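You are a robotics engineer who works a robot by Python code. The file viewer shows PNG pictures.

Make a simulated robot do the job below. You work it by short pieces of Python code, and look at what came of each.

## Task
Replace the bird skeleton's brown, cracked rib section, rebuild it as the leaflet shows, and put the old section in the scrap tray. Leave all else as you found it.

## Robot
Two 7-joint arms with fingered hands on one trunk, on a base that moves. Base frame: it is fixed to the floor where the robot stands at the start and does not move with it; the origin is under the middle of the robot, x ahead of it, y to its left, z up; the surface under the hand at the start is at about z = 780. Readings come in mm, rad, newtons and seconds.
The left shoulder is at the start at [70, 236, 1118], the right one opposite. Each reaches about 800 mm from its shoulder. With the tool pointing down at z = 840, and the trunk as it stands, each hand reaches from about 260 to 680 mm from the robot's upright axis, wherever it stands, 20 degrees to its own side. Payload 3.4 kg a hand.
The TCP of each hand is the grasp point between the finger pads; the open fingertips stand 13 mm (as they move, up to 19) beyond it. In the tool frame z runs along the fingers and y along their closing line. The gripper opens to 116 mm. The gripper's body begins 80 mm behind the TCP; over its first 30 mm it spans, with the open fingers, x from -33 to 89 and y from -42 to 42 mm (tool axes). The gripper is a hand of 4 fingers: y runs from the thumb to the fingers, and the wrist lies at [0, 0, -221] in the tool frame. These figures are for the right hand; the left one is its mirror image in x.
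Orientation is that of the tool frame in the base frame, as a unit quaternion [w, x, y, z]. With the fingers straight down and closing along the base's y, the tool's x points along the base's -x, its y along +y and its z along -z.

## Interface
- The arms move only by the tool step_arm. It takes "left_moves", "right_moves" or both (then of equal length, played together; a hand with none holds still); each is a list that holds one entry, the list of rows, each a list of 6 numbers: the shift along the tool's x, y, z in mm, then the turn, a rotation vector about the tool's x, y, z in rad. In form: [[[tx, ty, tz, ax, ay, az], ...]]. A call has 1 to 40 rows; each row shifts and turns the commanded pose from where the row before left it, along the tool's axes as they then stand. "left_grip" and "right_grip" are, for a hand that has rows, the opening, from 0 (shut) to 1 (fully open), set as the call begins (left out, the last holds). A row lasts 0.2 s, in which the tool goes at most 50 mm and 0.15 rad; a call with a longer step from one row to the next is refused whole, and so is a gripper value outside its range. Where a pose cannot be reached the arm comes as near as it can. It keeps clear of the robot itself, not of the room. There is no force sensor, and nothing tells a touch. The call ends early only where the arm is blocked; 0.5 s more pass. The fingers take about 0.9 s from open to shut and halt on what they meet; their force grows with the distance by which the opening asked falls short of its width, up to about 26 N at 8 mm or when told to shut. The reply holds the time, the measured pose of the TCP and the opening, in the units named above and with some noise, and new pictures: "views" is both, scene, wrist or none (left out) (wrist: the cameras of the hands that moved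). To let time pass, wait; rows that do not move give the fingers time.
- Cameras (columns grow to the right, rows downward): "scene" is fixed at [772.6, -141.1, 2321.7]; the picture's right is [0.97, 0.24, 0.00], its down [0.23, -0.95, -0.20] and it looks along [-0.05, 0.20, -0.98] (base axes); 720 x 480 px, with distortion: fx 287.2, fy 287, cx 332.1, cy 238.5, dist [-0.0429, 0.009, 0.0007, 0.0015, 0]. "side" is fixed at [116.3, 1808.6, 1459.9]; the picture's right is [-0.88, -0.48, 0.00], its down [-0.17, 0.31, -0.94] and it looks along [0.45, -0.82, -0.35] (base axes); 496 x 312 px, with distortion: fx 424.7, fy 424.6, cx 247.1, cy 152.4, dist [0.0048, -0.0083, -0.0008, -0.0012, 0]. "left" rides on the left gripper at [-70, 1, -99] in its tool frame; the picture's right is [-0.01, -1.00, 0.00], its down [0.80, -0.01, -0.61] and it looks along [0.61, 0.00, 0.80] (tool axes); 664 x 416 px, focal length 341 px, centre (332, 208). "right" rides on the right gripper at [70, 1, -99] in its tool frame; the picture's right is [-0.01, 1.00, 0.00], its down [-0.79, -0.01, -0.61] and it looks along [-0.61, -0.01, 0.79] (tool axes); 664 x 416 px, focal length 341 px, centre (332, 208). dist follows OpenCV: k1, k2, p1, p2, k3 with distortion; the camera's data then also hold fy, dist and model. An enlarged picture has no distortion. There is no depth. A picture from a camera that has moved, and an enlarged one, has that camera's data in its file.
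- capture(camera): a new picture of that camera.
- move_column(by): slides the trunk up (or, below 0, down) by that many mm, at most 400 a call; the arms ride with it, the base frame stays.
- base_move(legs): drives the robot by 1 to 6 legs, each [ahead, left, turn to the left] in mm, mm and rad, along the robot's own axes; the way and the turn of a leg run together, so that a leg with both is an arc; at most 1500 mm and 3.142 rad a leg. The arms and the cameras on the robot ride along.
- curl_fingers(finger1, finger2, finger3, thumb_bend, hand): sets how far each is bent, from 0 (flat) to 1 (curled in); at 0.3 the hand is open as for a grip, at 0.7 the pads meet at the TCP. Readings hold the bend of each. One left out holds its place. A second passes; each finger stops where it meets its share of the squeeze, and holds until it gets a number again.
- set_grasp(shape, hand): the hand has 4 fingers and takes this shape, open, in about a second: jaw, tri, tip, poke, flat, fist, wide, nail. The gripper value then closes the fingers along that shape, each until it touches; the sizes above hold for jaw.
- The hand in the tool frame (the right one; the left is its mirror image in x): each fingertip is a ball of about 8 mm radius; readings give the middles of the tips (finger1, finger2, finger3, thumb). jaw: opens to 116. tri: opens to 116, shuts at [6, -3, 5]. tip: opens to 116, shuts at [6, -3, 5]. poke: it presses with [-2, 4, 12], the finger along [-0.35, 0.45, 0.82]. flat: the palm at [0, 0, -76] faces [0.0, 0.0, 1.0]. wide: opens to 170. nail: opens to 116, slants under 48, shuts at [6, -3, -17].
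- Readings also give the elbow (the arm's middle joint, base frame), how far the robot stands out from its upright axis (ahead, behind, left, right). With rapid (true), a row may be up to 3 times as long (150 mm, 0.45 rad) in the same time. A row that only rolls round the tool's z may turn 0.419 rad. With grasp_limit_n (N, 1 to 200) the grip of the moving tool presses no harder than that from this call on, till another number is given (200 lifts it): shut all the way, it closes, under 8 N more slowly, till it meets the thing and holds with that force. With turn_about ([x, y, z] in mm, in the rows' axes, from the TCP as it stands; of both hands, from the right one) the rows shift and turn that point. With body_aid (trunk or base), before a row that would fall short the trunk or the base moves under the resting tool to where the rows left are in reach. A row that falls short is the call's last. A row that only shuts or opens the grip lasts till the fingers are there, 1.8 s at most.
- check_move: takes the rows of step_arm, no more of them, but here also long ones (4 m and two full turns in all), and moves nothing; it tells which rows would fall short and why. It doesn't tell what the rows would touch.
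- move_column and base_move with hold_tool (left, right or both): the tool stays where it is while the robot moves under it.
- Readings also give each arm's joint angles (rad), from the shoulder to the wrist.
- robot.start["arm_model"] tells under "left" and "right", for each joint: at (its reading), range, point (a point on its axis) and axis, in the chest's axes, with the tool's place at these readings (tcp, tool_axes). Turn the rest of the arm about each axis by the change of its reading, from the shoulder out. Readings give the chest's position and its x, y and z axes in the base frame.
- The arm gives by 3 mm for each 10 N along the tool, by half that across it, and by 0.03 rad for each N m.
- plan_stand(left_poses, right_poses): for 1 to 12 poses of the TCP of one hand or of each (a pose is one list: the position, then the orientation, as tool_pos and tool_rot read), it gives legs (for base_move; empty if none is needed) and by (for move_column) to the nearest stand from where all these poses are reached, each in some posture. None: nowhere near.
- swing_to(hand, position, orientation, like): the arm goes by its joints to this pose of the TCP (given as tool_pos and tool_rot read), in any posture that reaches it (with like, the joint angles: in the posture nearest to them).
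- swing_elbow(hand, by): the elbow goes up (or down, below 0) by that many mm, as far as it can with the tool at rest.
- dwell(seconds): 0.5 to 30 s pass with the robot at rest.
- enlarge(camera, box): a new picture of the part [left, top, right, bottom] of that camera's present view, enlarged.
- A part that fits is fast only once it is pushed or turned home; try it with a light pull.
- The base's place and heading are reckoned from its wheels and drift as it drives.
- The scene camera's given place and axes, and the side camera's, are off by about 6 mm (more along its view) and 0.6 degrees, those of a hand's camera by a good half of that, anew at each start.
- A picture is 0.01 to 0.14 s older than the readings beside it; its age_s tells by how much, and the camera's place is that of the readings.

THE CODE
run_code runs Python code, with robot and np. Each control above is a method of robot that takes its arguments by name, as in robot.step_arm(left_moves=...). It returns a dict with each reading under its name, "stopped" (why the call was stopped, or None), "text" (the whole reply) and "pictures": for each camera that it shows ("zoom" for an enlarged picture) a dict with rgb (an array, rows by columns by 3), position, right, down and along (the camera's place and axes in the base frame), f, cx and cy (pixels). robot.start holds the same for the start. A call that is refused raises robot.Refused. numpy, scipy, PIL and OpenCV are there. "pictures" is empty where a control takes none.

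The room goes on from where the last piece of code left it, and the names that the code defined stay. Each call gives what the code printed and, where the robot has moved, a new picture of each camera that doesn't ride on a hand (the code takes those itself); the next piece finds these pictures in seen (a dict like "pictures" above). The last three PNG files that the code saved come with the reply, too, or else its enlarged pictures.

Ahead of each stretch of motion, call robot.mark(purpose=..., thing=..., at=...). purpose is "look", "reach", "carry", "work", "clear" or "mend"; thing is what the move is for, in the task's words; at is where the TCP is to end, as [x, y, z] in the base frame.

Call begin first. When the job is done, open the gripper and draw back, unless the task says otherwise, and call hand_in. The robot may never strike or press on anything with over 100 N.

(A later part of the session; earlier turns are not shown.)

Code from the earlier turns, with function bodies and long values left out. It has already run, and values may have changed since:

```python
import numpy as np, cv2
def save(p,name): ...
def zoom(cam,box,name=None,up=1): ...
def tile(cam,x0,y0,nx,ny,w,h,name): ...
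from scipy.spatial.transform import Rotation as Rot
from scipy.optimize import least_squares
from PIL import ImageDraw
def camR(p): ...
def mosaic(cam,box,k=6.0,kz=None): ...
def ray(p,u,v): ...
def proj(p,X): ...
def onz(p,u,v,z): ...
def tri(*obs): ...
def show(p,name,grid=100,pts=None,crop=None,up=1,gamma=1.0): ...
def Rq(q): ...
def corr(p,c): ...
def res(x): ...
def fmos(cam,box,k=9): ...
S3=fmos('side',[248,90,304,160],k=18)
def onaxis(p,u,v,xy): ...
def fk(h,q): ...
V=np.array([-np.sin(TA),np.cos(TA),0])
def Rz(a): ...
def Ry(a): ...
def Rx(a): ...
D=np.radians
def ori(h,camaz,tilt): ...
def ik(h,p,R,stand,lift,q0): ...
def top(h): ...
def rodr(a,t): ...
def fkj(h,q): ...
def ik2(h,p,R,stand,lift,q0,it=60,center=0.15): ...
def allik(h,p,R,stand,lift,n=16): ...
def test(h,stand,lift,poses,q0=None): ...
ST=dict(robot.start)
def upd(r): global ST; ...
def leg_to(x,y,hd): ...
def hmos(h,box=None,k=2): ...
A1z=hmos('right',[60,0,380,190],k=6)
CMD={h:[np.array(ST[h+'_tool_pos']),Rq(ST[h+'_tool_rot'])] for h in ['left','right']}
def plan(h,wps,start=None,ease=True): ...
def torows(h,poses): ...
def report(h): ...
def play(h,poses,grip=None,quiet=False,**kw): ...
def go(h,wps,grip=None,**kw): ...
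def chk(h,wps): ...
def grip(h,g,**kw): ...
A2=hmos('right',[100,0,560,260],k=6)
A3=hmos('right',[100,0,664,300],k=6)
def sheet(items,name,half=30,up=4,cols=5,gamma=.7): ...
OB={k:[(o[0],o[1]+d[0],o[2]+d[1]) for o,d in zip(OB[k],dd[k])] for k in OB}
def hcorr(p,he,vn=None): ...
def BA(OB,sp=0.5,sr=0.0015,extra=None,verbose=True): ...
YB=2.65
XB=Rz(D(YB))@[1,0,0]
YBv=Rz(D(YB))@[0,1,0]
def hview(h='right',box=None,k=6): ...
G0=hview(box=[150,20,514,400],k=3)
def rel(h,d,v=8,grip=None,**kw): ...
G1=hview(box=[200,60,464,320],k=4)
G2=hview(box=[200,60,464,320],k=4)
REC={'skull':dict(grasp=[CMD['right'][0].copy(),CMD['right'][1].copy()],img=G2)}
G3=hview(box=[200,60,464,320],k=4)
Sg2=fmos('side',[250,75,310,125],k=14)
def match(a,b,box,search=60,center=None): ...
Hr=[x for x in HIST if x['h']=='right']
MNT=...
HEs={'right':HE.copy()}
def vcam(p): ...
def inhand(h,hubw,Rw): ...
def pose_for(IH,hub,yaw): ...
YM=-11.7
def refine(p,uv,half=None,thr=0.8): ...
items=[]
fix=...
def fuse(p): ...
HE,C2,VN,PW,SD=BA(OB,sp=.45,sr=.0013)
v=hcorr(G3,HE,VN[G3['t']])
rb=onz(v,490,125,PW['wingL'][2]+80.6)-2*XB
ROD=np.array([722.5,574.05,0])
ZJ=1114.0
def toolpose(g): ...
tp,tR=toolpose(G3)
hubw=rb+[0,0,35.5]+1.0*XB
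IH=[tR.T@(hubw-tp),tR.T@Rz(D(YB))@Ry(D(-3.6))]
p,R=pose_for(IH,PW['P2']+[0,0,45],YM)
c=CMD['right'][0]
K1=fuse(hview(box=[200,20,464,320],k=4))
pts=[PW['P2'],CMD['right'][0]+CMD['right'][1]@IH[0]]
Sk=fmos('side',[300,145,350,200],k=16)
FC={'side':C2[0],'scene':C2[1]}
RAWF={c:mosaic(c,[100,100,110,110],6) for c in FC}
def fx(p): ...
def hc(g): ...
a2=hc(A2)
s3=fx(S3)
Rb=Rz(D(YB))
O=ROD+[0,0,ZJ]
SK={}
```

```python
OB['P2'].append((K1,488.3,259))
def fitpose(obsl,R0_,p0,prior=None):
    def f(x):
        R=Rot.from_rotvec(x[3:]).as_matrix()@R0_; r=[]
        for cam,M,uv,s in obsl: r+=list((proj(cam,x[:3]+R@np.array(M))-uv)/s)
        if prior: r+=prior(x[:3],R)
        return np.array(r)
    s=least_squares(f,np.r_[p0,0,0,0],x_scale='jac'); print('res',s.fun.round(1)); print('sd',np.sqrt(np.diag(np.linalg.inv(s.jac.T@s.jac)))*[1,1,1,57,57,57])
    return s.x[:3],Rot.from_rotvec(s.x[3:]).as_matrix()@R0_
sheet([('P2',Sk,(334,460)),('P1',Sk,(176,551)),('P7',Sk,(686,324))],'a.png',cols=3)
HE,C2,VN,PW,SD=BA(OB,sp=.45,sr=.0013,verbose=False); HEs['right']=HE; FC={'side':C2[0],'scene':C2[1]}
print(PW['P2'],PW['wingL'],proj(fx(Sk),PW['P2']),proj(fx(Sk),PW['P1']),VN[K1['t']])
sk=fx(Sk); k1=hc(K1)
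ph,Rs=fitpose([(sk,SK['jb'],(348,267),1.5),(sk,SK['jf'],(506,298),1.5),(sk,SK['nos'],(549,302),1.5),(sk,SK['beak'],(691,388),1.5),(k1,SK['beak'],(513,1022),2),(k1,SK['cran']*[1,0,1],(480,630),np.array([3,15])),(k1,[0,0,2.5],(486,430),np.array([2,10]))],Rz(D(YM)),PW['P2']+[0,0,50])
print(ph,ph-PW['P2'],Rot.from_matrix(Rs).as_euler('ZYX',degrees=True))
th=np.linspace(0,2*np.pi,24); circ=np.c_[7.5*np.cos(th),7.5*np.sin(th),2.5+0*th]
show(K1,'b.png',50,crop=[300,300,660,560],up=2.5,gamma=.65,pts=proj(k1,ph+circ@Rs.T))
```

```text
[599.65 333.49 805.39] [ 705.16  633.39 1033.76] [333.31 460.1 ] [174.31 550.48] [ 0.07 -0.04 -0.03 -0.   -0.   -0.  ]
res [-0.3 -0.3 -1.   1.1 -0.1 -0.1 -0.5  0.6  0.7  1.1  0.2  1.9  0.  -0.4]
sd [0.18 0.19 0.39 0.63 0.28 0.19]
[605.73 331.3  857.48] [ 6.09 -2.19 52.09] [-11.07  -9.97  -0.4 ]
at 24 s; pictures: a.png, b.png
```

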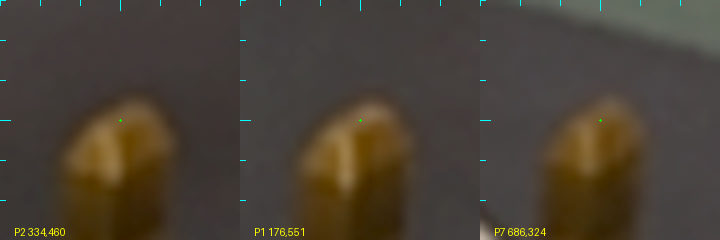

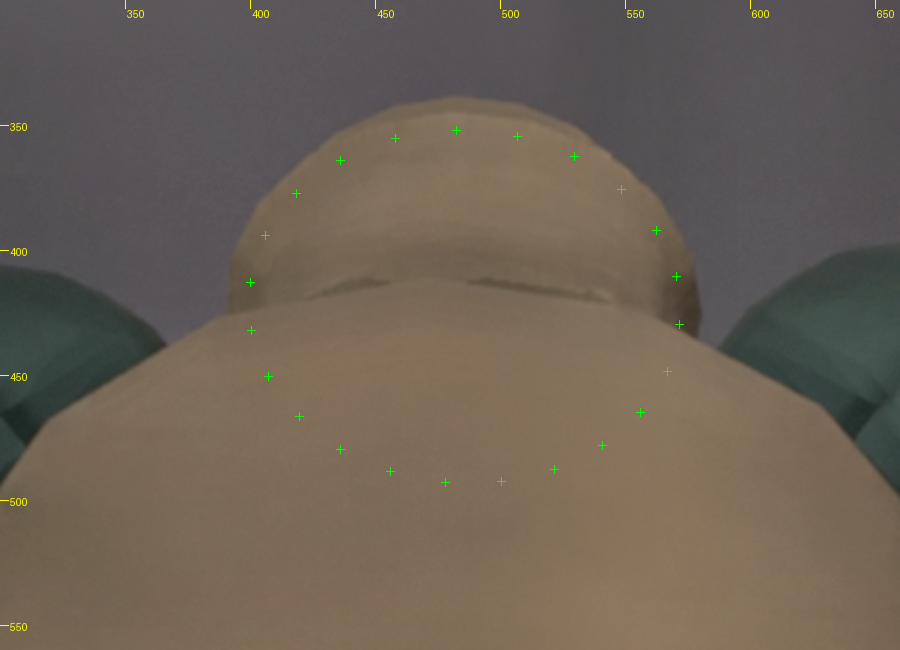

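```python
tp,tR=toolpose(K1); IH=[tR.T@(ph-tp),tR.T@Rs]; off=tp-K1['cp']; print(off,IH[0])
p,R=pose_for(IH,PW['P2']+[0,0,4],YM); p=p-off
go('right',[(p+[0,0,10],R,14,6),(p,R,6)]); print(ST['right_fingertips'])
K2=fuse(hview(box=[200,20,464,320],k=4))
hub=CMD['right'][0]+off+CMD['right'][1]@IH[0]
circ=np.c_[8.1*np.cos(th),8.1*np.sin(th),1.5+0*th]
show(K2,'a.png',pts=proj(hc(K2),np.vstack([hub+circ,PW['P2'],PW['P2']-[0,0,14]])),gamma=.65)
Sk2=fmos('side',[300,145,350,200],k=16); show(Sk2,'b.png',50,crop=[200,200,750,650],up=2.4,pts=proj(Sk2,np.array([hub,PW['P2']]+[hub+Rz(D(YM))@SK[k] for k in ['jb','jf','nos','beak']])),gamma=.7)
print('in hand',match(K1,K2,[440,900,590,1040],40),match(K1,K2,[250,420,720,880],40))
```

```text
[ 1.22 -0.27  0.38] [22.56 -0.9  15.62]
right t 25.1 pos [580.7 335.4 829.5] off [ 0.39 -1.27  0.06] rot(mrad) [-1.01 -0.22  3.04] gap 20.2 q [1.566, 0.883, -2.117, 1.777, 1.646, -1.18, 2.405]
[[18.1, 13.1, 2.6], [-19.3, 12.8, 3.5], [-19.8, -14.5, 4.2], [18.1, -16.0, 2.6]]
in hand (array([ 1.26, -2.51]), 0.57) (array([-1.66,  4.76]), 0.89)
at 25 s; pictures: scene, side, a.png, b.png
```

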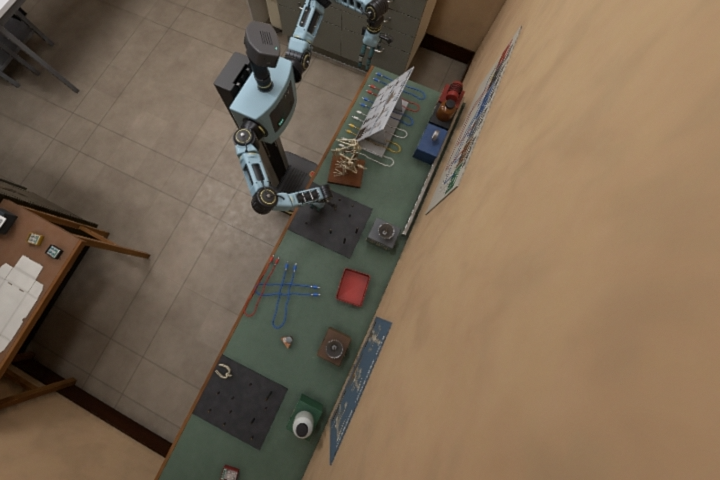

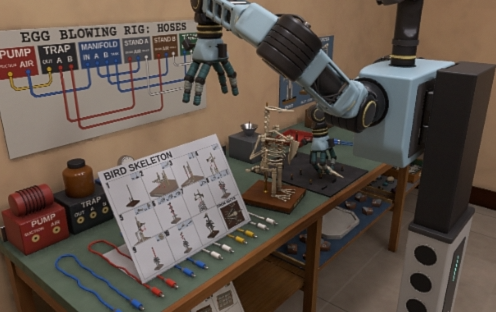

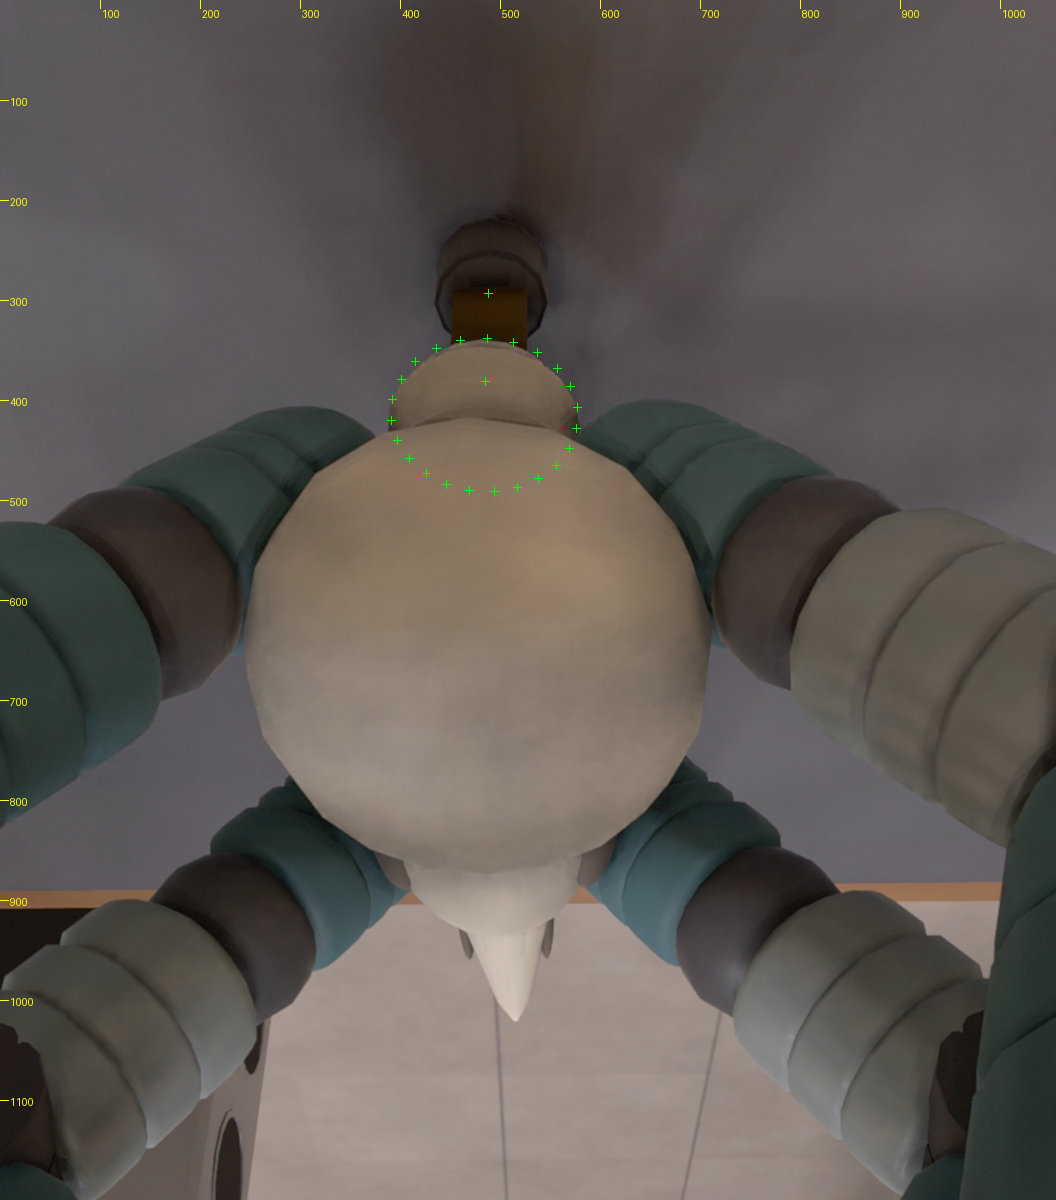

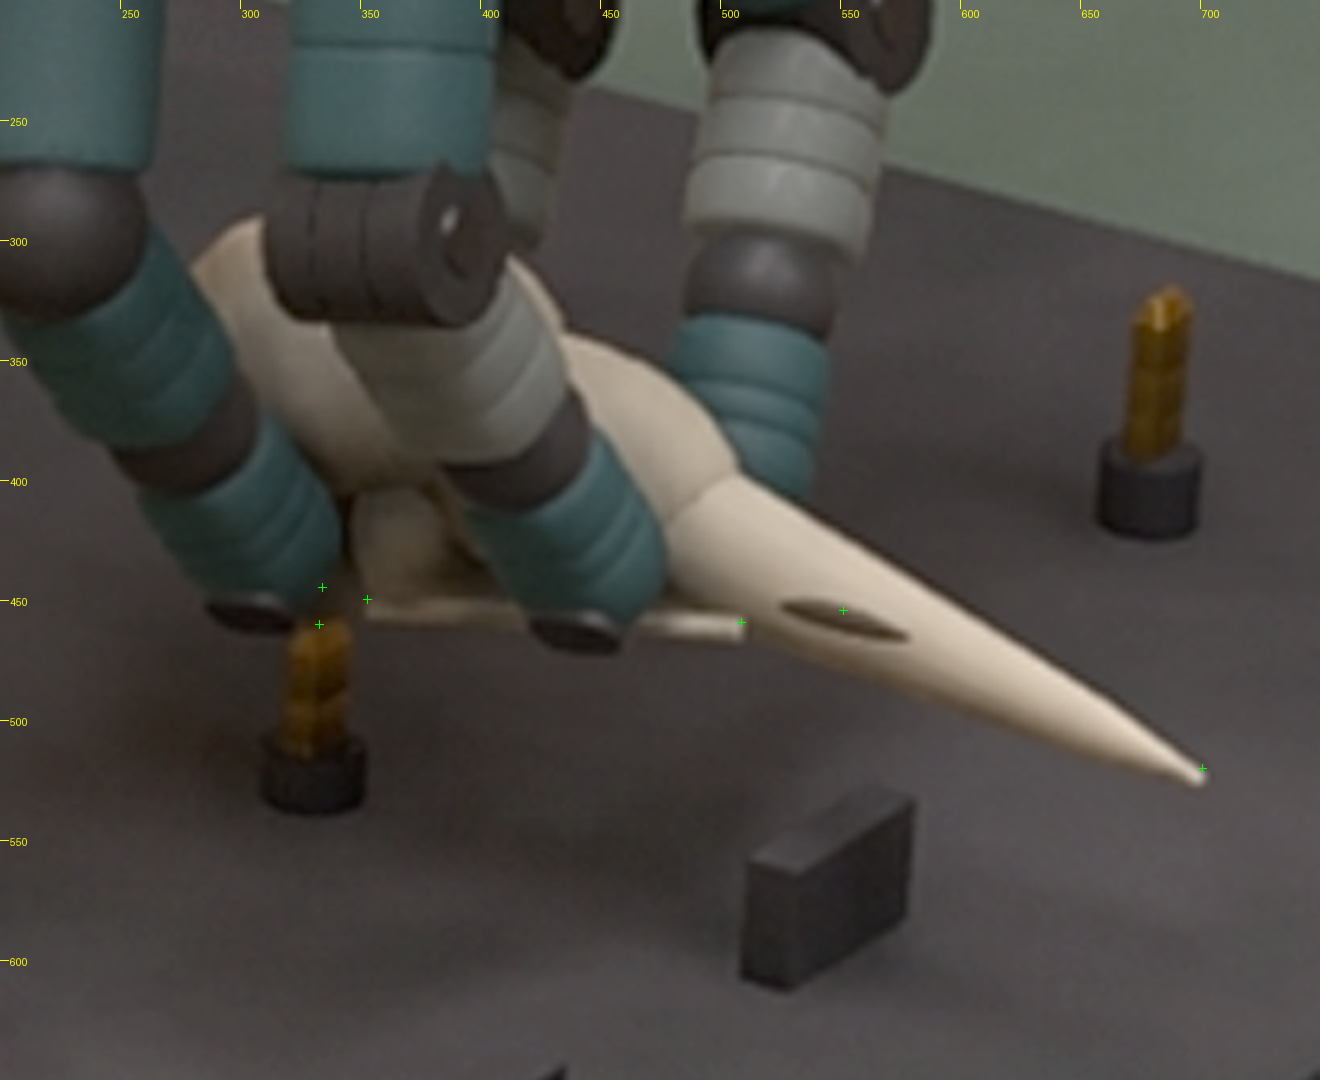

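```python
c=CMD['right'][0]-0.3*V
go('right',[(c-[0,0,2],None,3),(c-[0,0,16.5],None,3.5)]); print(ST['right_fingertips'])
K3=fuse(hview(box=[200,20,464,320],k=4)); print('in hand',match(K2,K3,[440,900,590,1040],40),match(K2,K3,[250,420,720,880],40))
show(K3,'a.png',gamma=.65,up=.7)
Sk3=fmos('side',[300,145,350,200],k=16); show(Sk3,'b.png',50,crop=[200,250,750,650],up=2,gamma=.7)
```

```text
right t 26.5 pos [580.7 335.9 814.4] off [ 0.45 -0.48  1.46] rot(mrad) [-1.22 -2.19  3.01] gap 19.7 q [1.529, 0.866, -2.121, 1.745, 1.63, -1.15, 2.4]
[[19.0, 13.1, 2.8], [-19.3, 12.8, 3.5], [-19.8, -14.5, 4.2], [18.1, -16.0, 2.6]]
in hand (array([1.03, 0.56]), 0.77) (array([0.69, 1.69]), 0.98)
at 27 s; pictures: scene, side, a.png, b.png
```

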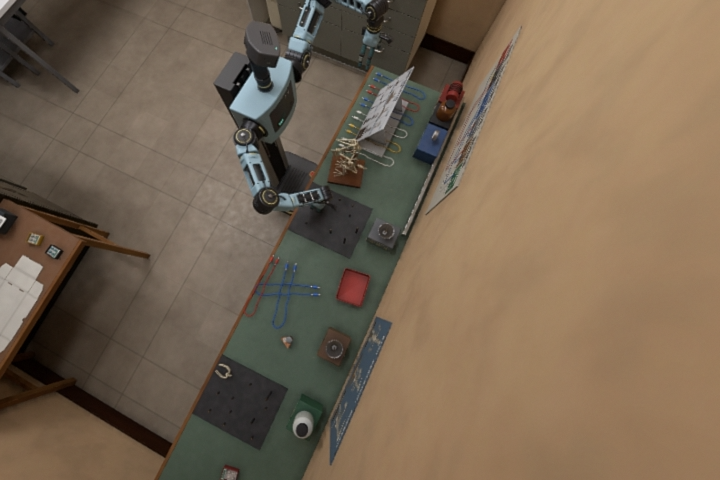

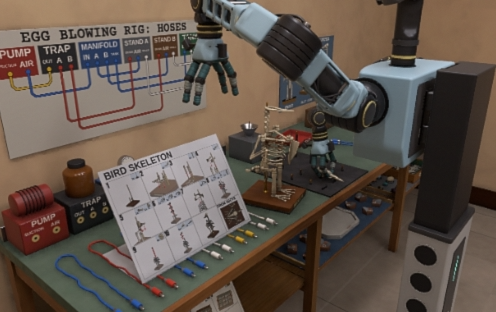

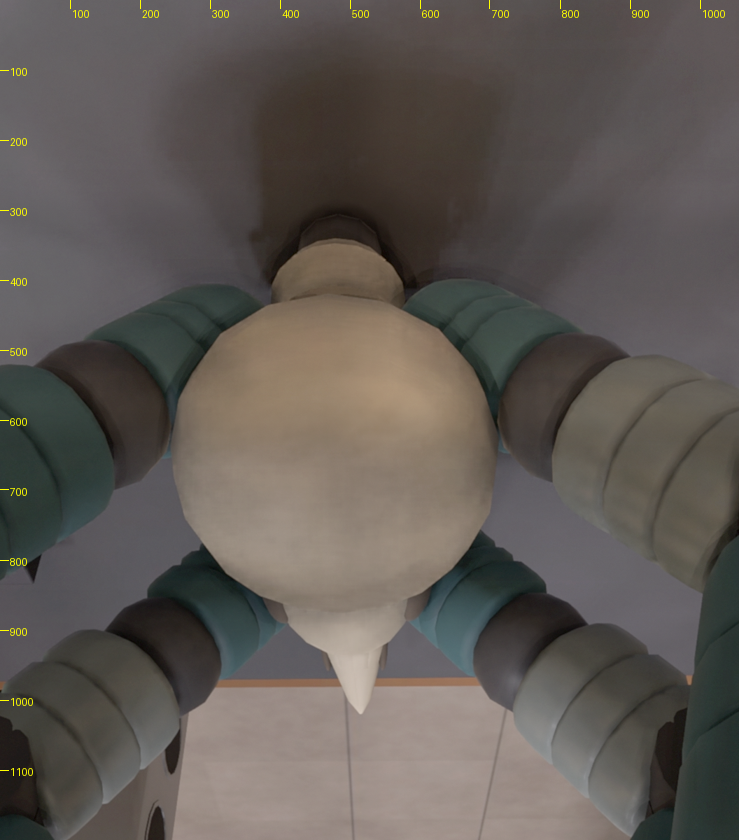

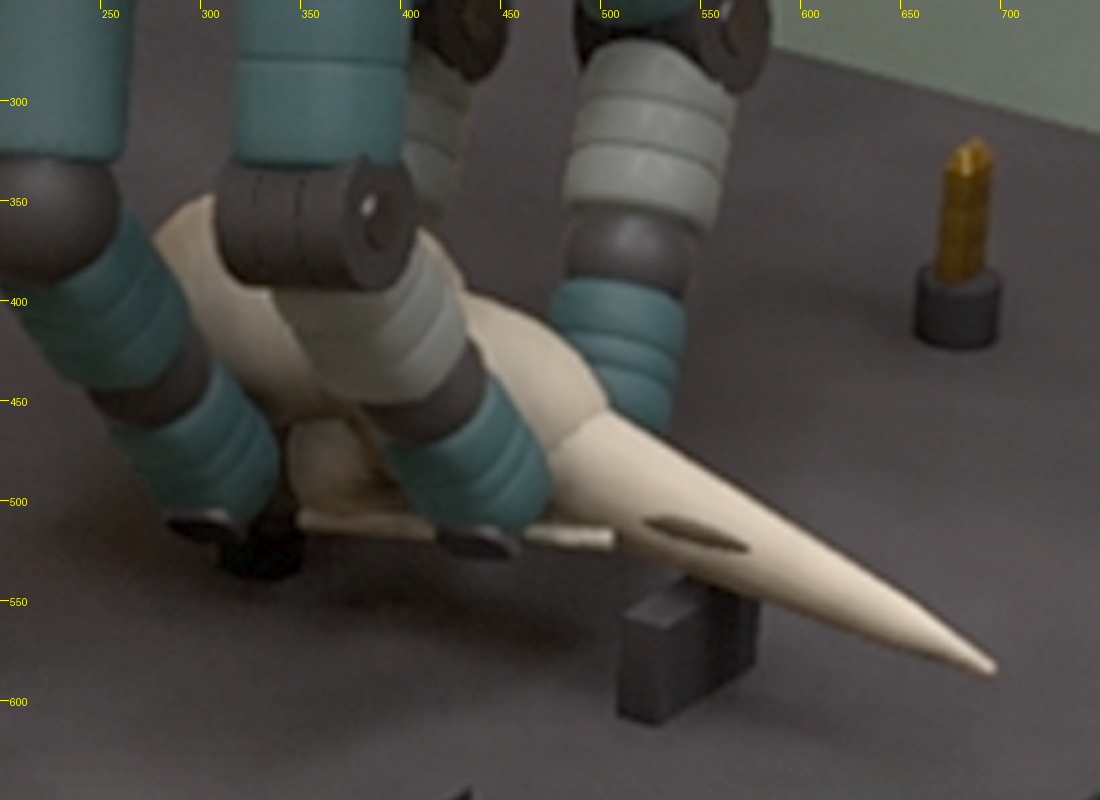

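```python
REC['skull'].update(park=[CMD['right'][0].copy(),CMD['right'][1].copy()],parkimg=K3,IH=IH,K2=K2)
robot.mark(purpose='clear',thing='skull',at=list(CMD['right'][0]+[0,0,60]))
grip('right',0.42,quiet=True)
c=CMD['right'][0]; pj=ROD-19*XB+[0,0,1160]
robot.mark(purpose='reach',thing='jaw',at=list(pj-[0,0,50]))
go('right',[(c+[0,0,50],None,18,20),(np.array([660,440,1175]),ori('right',-2,-2),42,70),(pj,ori('right',YB,0),35)],grip=0.36)
J0=fuse(hview(box=[180,20,484,340],k=5)); show(J0,'a.png',up=.8)
Sk4=fmos('side',[300,145,350,200],k=16); show(Sk4,'b.png',50,crop=[200,250,750,650],up=2,gamma=.7)
```

```text
right t 32.0 pos [ 704.5  573.4 1160. ] off [0.98 0.23 0.  ] rot(mrad) [-2.09  3.95 -2.26] gap 41.2 q [2.061, 0.154, -1.691, 1.319, 2.049, -1.653, 2.468]
at 32 s; pictures: scene, side, a.png, b.png
```

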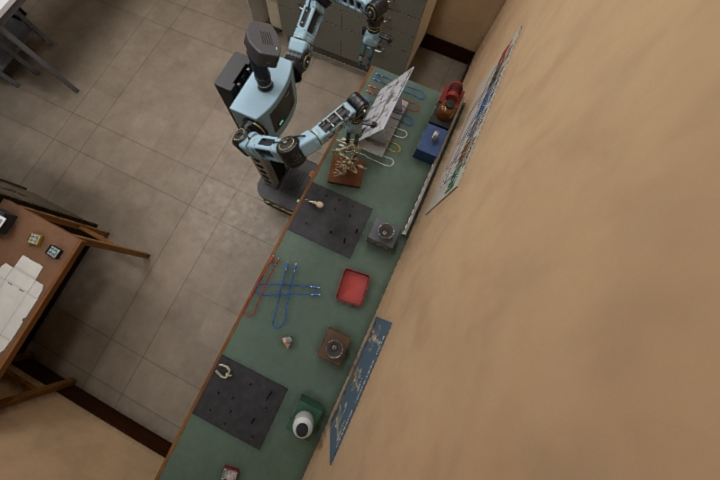

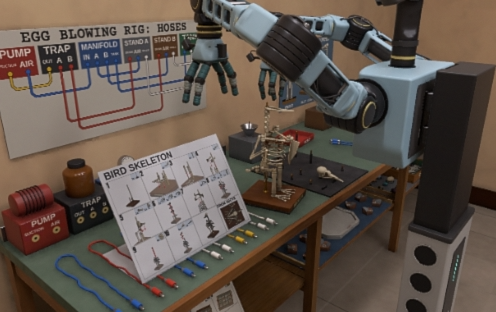

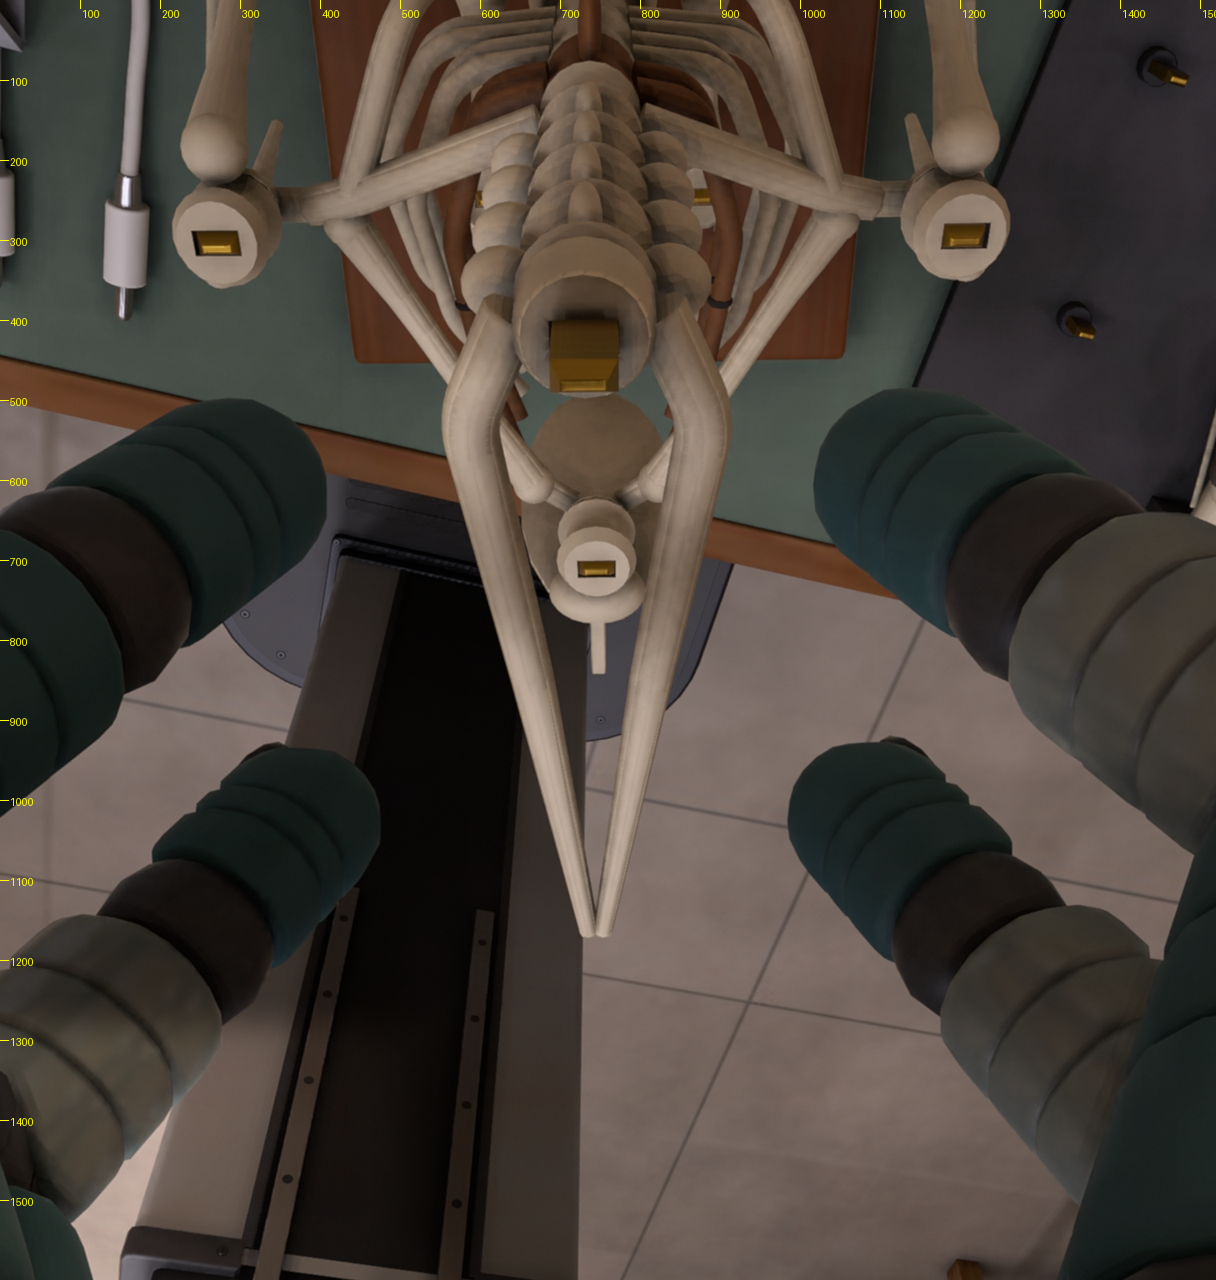

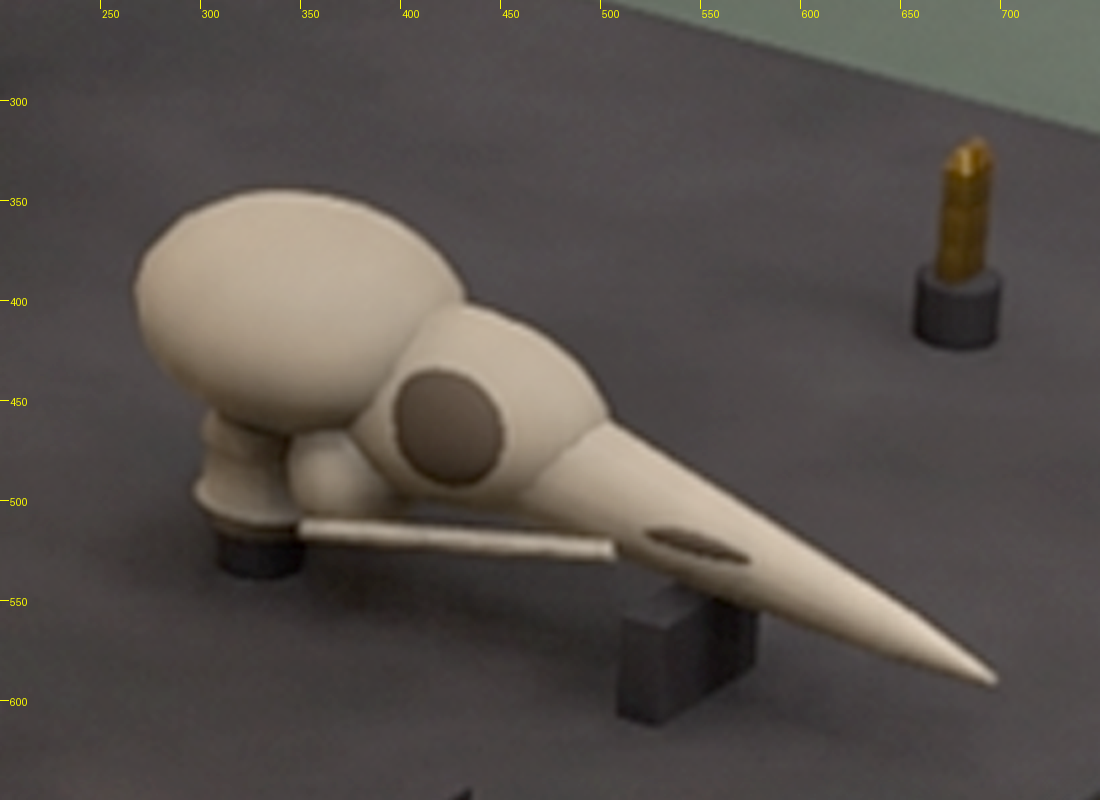

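```python
sheet([('rod',J0,(729,481)),('wingL',J0,(271,311)),('wingR',J0,(1206,302)),('stern',J0,(745,715)),('P1',J0,(1359,419)),('P3',J0,(1476,101))],'a.png',cols=6,half=40,up=3)
show(Sg2,'b.png',50,crop=[170,360,640,580],up=3,gamma=.7)
```

```text
at 32 s; pictures: a.png, b.png
```

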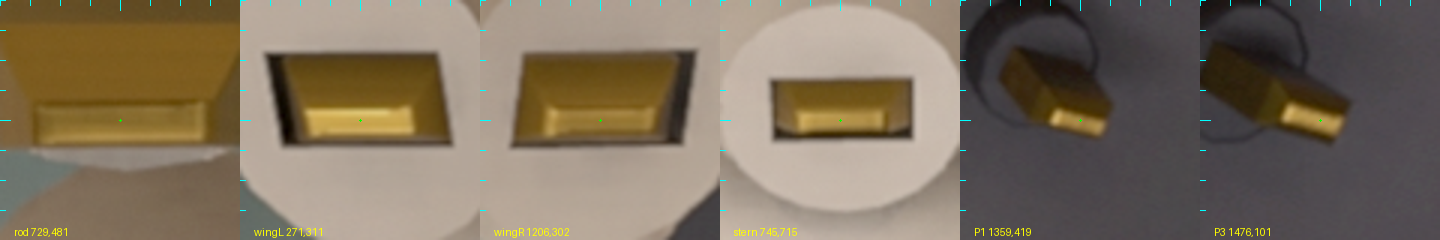

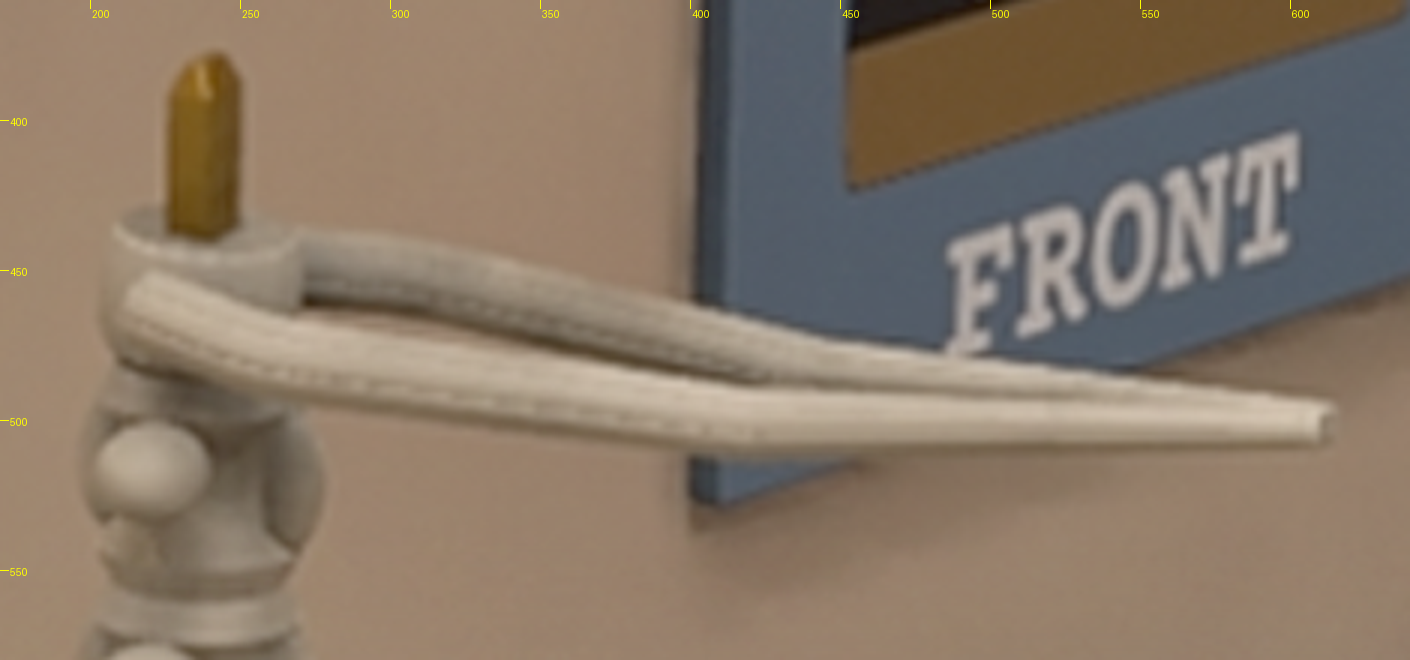

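```python
def rawf(p):
    q=dict(p)
    for k in ['position','right','down','along']: q[k]=RAWF[p['cam']][k]
    return q
OB['rod']=[(J0,729.3,482),(rawf(Sg2),238.5,381)]
for k,uv in {'wingL':(271,311.3),'wingR':(1206,302.5),'stern':(745,715.3),'P1':(1358.3,419.5),'P3':(1473.5,101)}.items(): OB[k].append((J0,*uv))
def refit(verbose=False):
    global HE,C2,VN,PW,SD,FC
    HE,C2,VN,PW,SD=BA(OB,sp=.45,sr=.0013,verbose=verbose); HEs['right']=HE; FC={'side':C2[0],'scene':C2[1]}
refit(True)
for k in ['rod','wingL','wingR','stern','P1','P2','P3']: print(k,PW[k])
j0=hc(J0); sg=fx(Sg2); ROD=PW['rod']*[1,1,0]
ZJ=onaxis(sg,237,435,ROD[:2])[2]; print('jaw top',ZJ,'tip',PW['rod'][2]-ZJ); O=ROD+[0,0,ZJ]
for k,(ua,us) in {'root':((622,385),(215,459)),'bend':((589,530),(264,476)),'bend2':((668,885),(420,500)),'tip':((734,1165),(609,502)),'knob':((612,352),(221,516))}.items():
    X,e=tri((j0,*ua),(sg,*us)); print(k,Rb.T@(X-O),e)
for uv in [(604,372),(583,420),(553,520),(565,640),(600,770),(642,885),(725,1165),(878,372),(912,520),(895,680),(830,890),(765,1165)]: print(uv,Rb.T@(onz(j0,*uv,ZJ-4)-O))
print('knob ends',Rb.T@(onz(j0,576,356,ZJ-20.5)-O),Rb.T@(onz(j0,888,352,ZJ-20.5)-O))
print(toolpose(J0)[0]-J0['cp'])
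```

```text
cost 23.377941428740133 dof 103 he [ 1.79  0.1  -0.32] [3.09 3.91 1.51] sd [0.35 1.48 1.91] [1.06 1.53 1.94]
VN [[-0.01  0.37 -0.17  0.87  0.45  0.81]
 [-0.33 -0.38  0.14 -0.87  0.39 -0.  ]
 [ 0.02  0.43 -0.15  0.37  0.62 -0.39]
 [ 0.08  0.37  0.08  0.64 -0.61 -0.22]
 [-0.2  -0.03  0.21 -0.26  0.   -0.07]
 [ 0.11 -0.81  0.3  -0.5  -0.45 -0.29]
 [ 0.08 -0.02 -0.03 -0.01 -0.04 -0.  ]
 [ 0.23  0.05 -0.37 -0.02  0.    0.21]]
rod [ 722.33  573.89 1127.1 ]
wingL [ 705.09  633.37 1034.03]
wingR [ 710.51  513.25 1033.95]
stern [ 642.1   570.43 1023.97]
P1 [614.29 403.96 805.65]
P2 [599.63 333.56 805.5 ]
P3 [694.44 397.34 810.04]
jaw top 1114.0937837753281 tip 13.002689086242981
root [ 1.75  9.39 -3.96] [0.27 0.27]
bend [-12.45  13.36  -5.58] [0.35 0.35]
bend2 [-51.8    8.63  -6.92] [1.68 1.68]
tip [-94.16   1.57  -4.97] [0.06 0.06]
knob [ -0.23  11.01 -17.3 ] [0.77 0.77]
(604, 372) [ 3.15 11.   -4.  ]
(583, 420) [-1.08 13.14 -4.  ]
(553, 520) [-10.4   16.57  -4.  ]
(565, 640) [-22.61  16.43  -4.  ]
(600, 770) [-37.23  14.04  -4.  ]
(642, 885) [-51.56  10.52  -4.  ]
(725, 1165) [-93.27   2.61  -4.  ]
(878, 372) [  2.89 -12.82  -4.  ]
(912, 520) [-10.78 -16.38  -4.  ]
(895, 680) [-27.31 -15.45  -4.  ]
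(830, 890) [-52.46  -9.49  -4.  ]
(765, 1165) [-93.33  -2.23  -4.  ]
knob ends [ -0.9   15.09 -20.5 ] [ -0.85 -14.87 -20.5 ]
[ 1.1   0.23 -0.51]
at 32 s; pictures: none, as the robot has not moved
```

```python
def tool_of(g,uv,x=None,z=None):
    """point of the picture in the tool frame, on the plane x or z = const"""
    o,d=ray(hc(g),*uv); p,R=toolpose(g); o=R.T@(o-p); d=R.T@d
    return o+d*((x-o[0])/d[0] if x is not None else (z-o[2])/d[2])
print('near',tool_of(J0,(712,600),x=19),'far',tool_of(J0,(729.5,1030),x=-19))
tp,tR=toolpose(J0); print('rod in tool',tR.T@(O-tp))
off=tp-J0['cp']
Rj=ori('right',YB,2.9)
tipn=O+Rb@[-6,0,-6.8]
pj=tipn-Rj@np.array([19,-0.9,5])-off*0.7
print(pj)
go('right',[(pj,Rj,14)],grip=0.34)
J1=fuse(hview(box=[180,20,484,400],k=4))
show(J1,'a.png',up=.8)
Sj=fmos('side',[250,80,310,130],k=16); show(Sj,'b.png',gamma=.7)
```

```text
near [19.   -0.63  8.65] far [-19.    -0.13   8.01]
rod in tool [17.84  0.27 45.35]
[ 696.4   571.66 1111.68]
right t 33.4 pos [ 696.6  571.1 1111.6] off [ 0.2  -0.56 -0.08] rot(mrad) [ 0.87 -1.41 -0.19] gap 39.4 q [2.026, 0.225, -1.751, 1.517, 1.97, -1.501, 2.557]
at 33 s; pictures: scene, side, a.png, b.png
```

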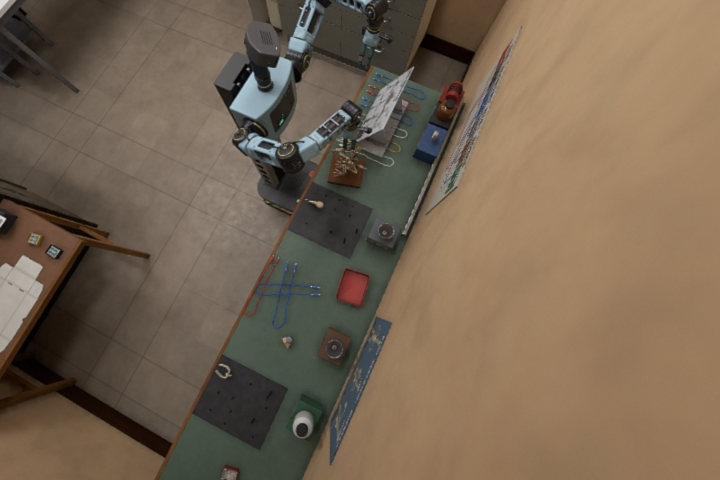

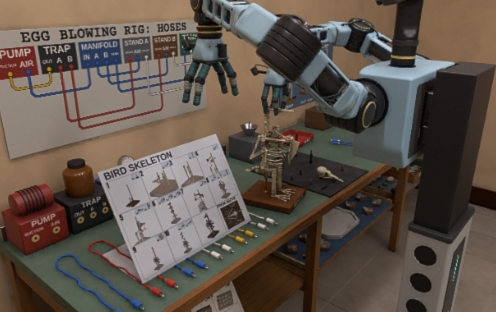

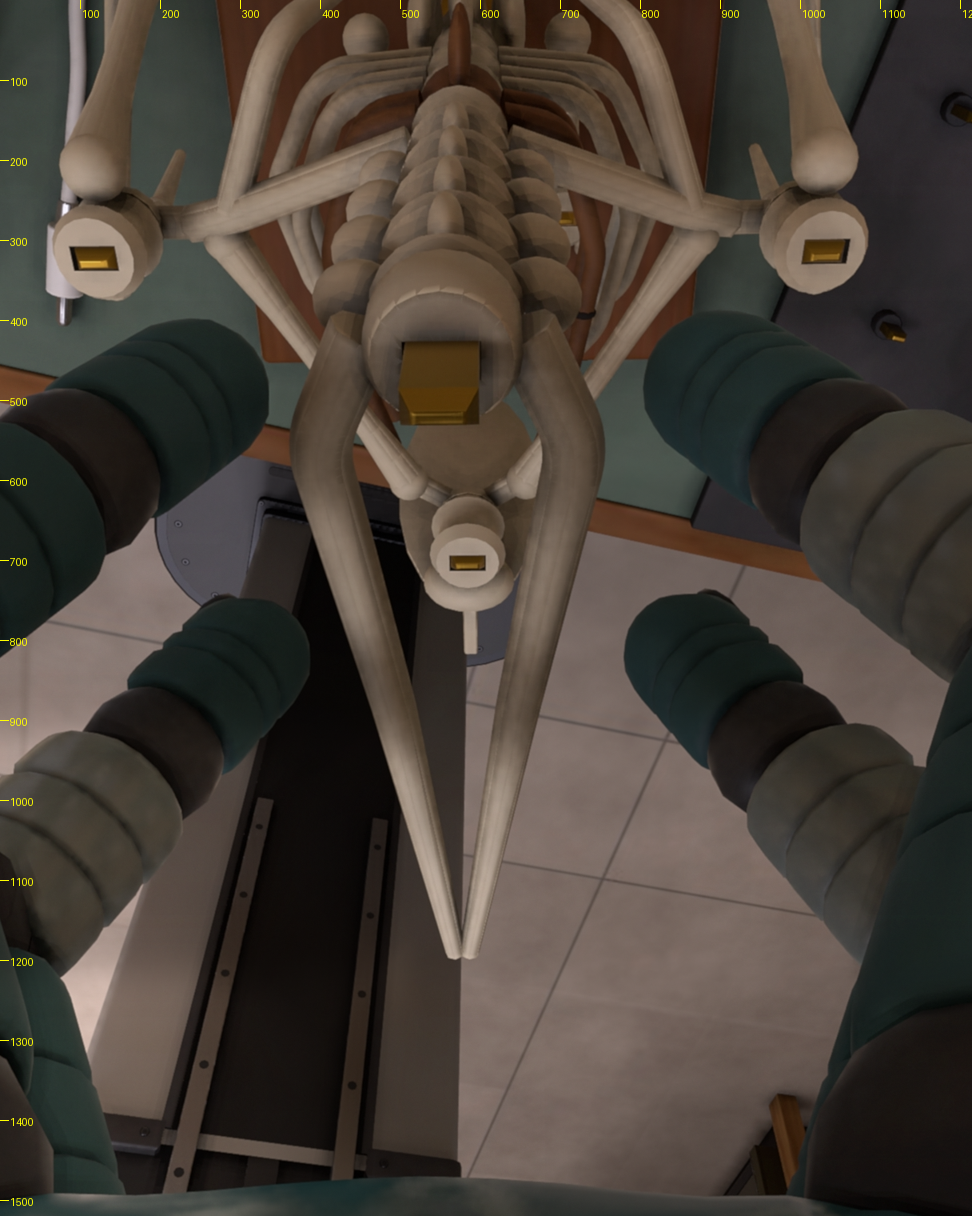

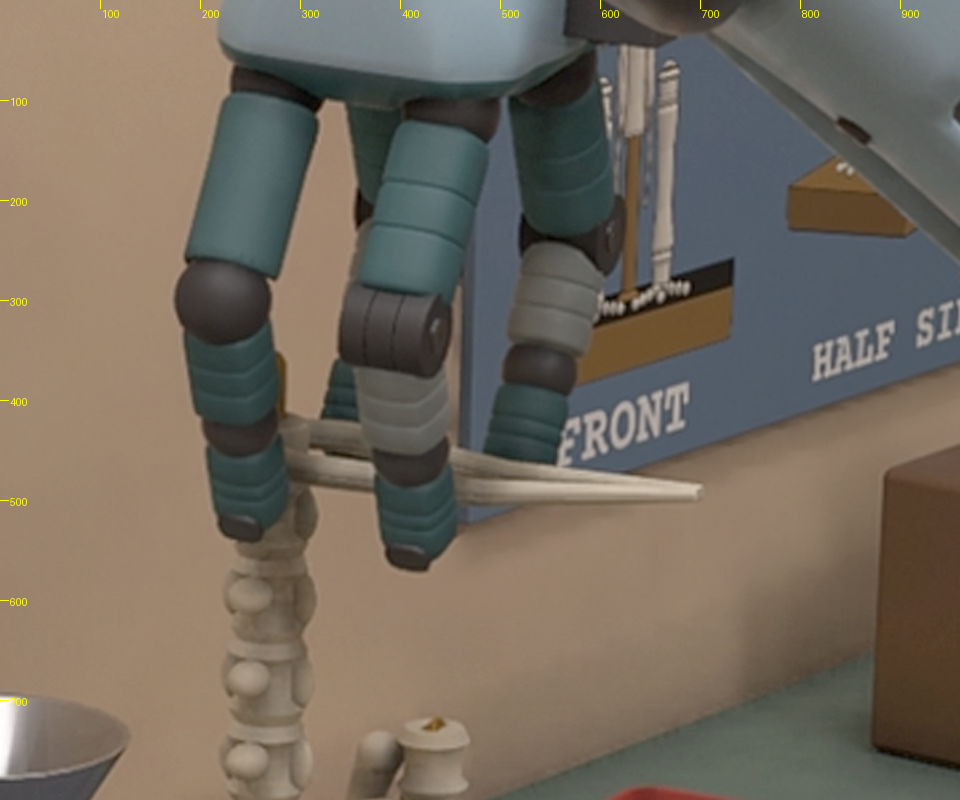

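```python
tp,tR=toolpose(J1); T_=tp+np.array(ST['right_fingertips'])@tR.T; print(ST['right_fingertips']); print((T_-O)@Rb)
im=show(Sj,None,50,crop=[150,330,620,600],up=3,gamma=.7,pts=proj(fx(Sj),T_)); d=ImageDraw.Draw(im)
for q in proj(fx(Sj),T_): X,Y=(q[0]-150)*3,(q[1]-330)*3; r_=8*6795/1385*3; d.ellipse([X-r_,Y-r_,X+r_,Y+r_],outline=(0,255,0))
im.save('a.png')
im=show(J1,None,50,crop=[100,300,1100,1000],up=1.3,gamma=.7,pts=proj(hc(J1),T_)); d=ImageDraw.Draw(im)
for q,X_ in zip(proj(hc(J1),T_),T_): X,Y=(q[0]-100)*1.3,(q[1]-300)*1.3; r_=8*1364/((X_-hc(J1)['position'])@hc(J1)['along'])*1.3; d.ellipse([X-r_,Y-r_,X+r_,Y+r_],outline=(0,255,0))
im.save('b.png')
```

```text
[[18.5, 27.8, 5.4], [-19.0, 28.3, 5.2], [-18.9, -27.6, 5.5], [17.7, -28.1, 4.8]]
[[ -6.97 -29.21  -7.03]
 [-44.43 -29.7   -8.77]
 [-44.3   26.2   -9.07]
 [ -7.78  26.69  -6.48]]
at 33 s; pictures: a.png, b.png
```

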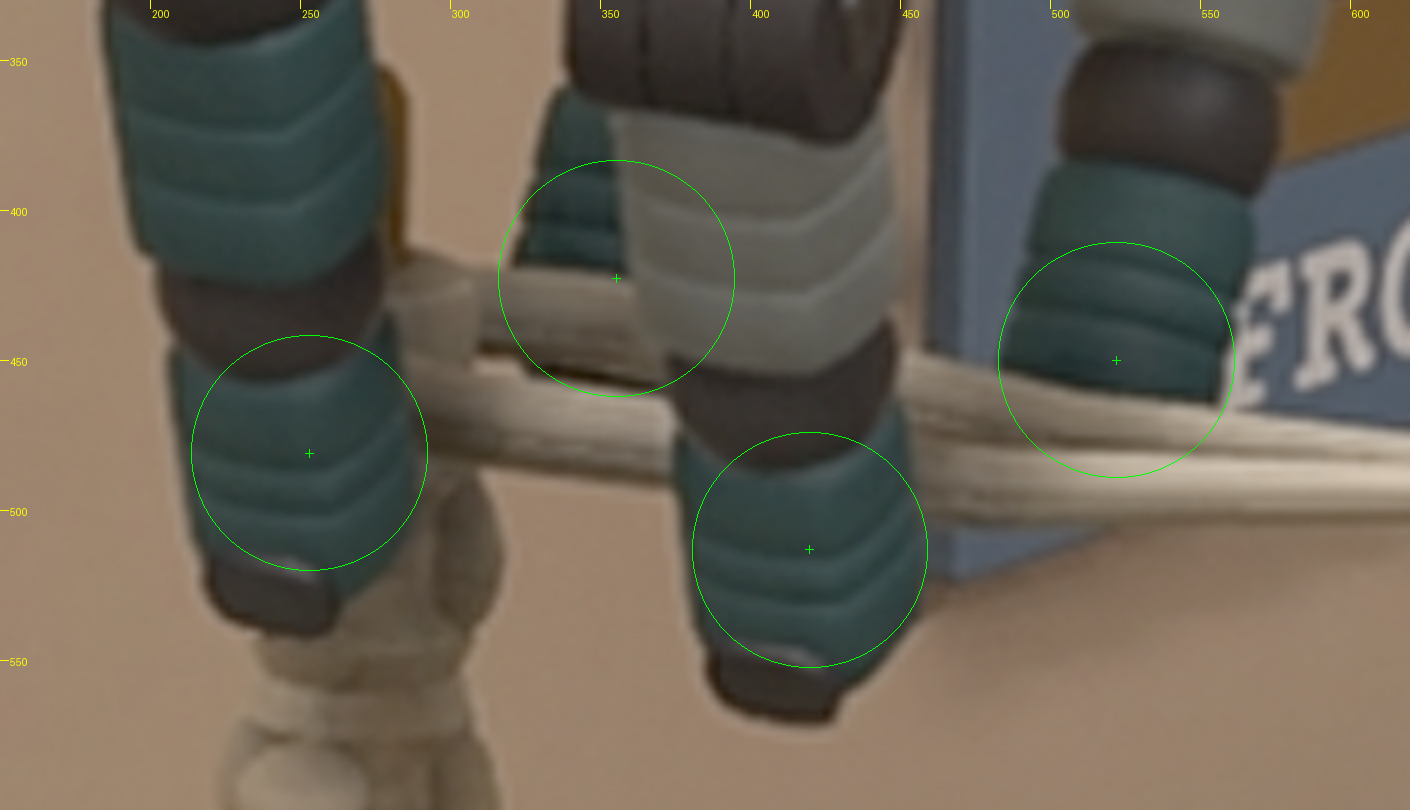

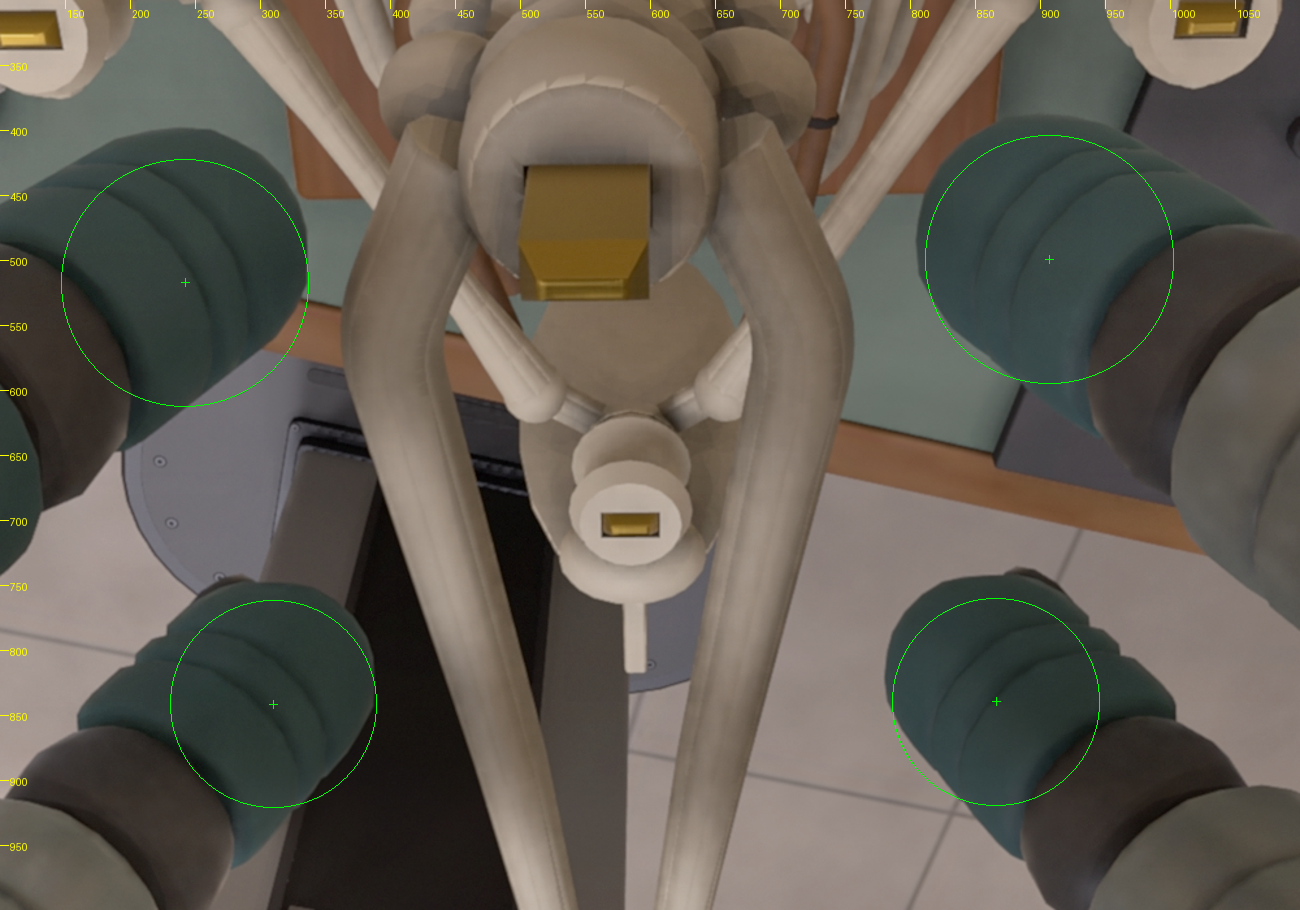

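```python
c=CMD['right'][0]+1.0*YBv+[0,0,0.7]; R=CMD['right'][1]
play('right',[(c,R)],grip=0,grasp_limit_n=2); print(ST['right_fingertips'],ST['right_bend'])
J2=fuse(hview(box=[180,20,484,400],k=4))
show(J2,'a.png',crop=[100,200,1100,1250],gamma=.7)
Sj2=fmos('side',[250,80,310,130],k=16); show(Sj2,'b.png',50,crop=[150,330,750,600],up=2,gamma=.7); print(match(Sj,Sj2,[600,470,715,510],10))
```

```text
right t 34.1 pos [ 696.   573.2 1111.7] off [-0.36  0.54 -0.68] rot(mrad) [-1.13 -1.45 -0.24] gap 23.6 q [2.026, 0.223, -1.747, 1.518, 1.972, -1.501, 2.559]
[[18.9, 22.4, 5.5], [-18.7, 19.3, 4.3], [-18.8, -18.6, 5.3], [17.2, -21.3, 5.2]] [0.61, 0.62, 0.62, 0.62]
(array([10.  ,  2.73]), -0.04)
at 34 s; pictures: scene, side, a.png, b.png
```

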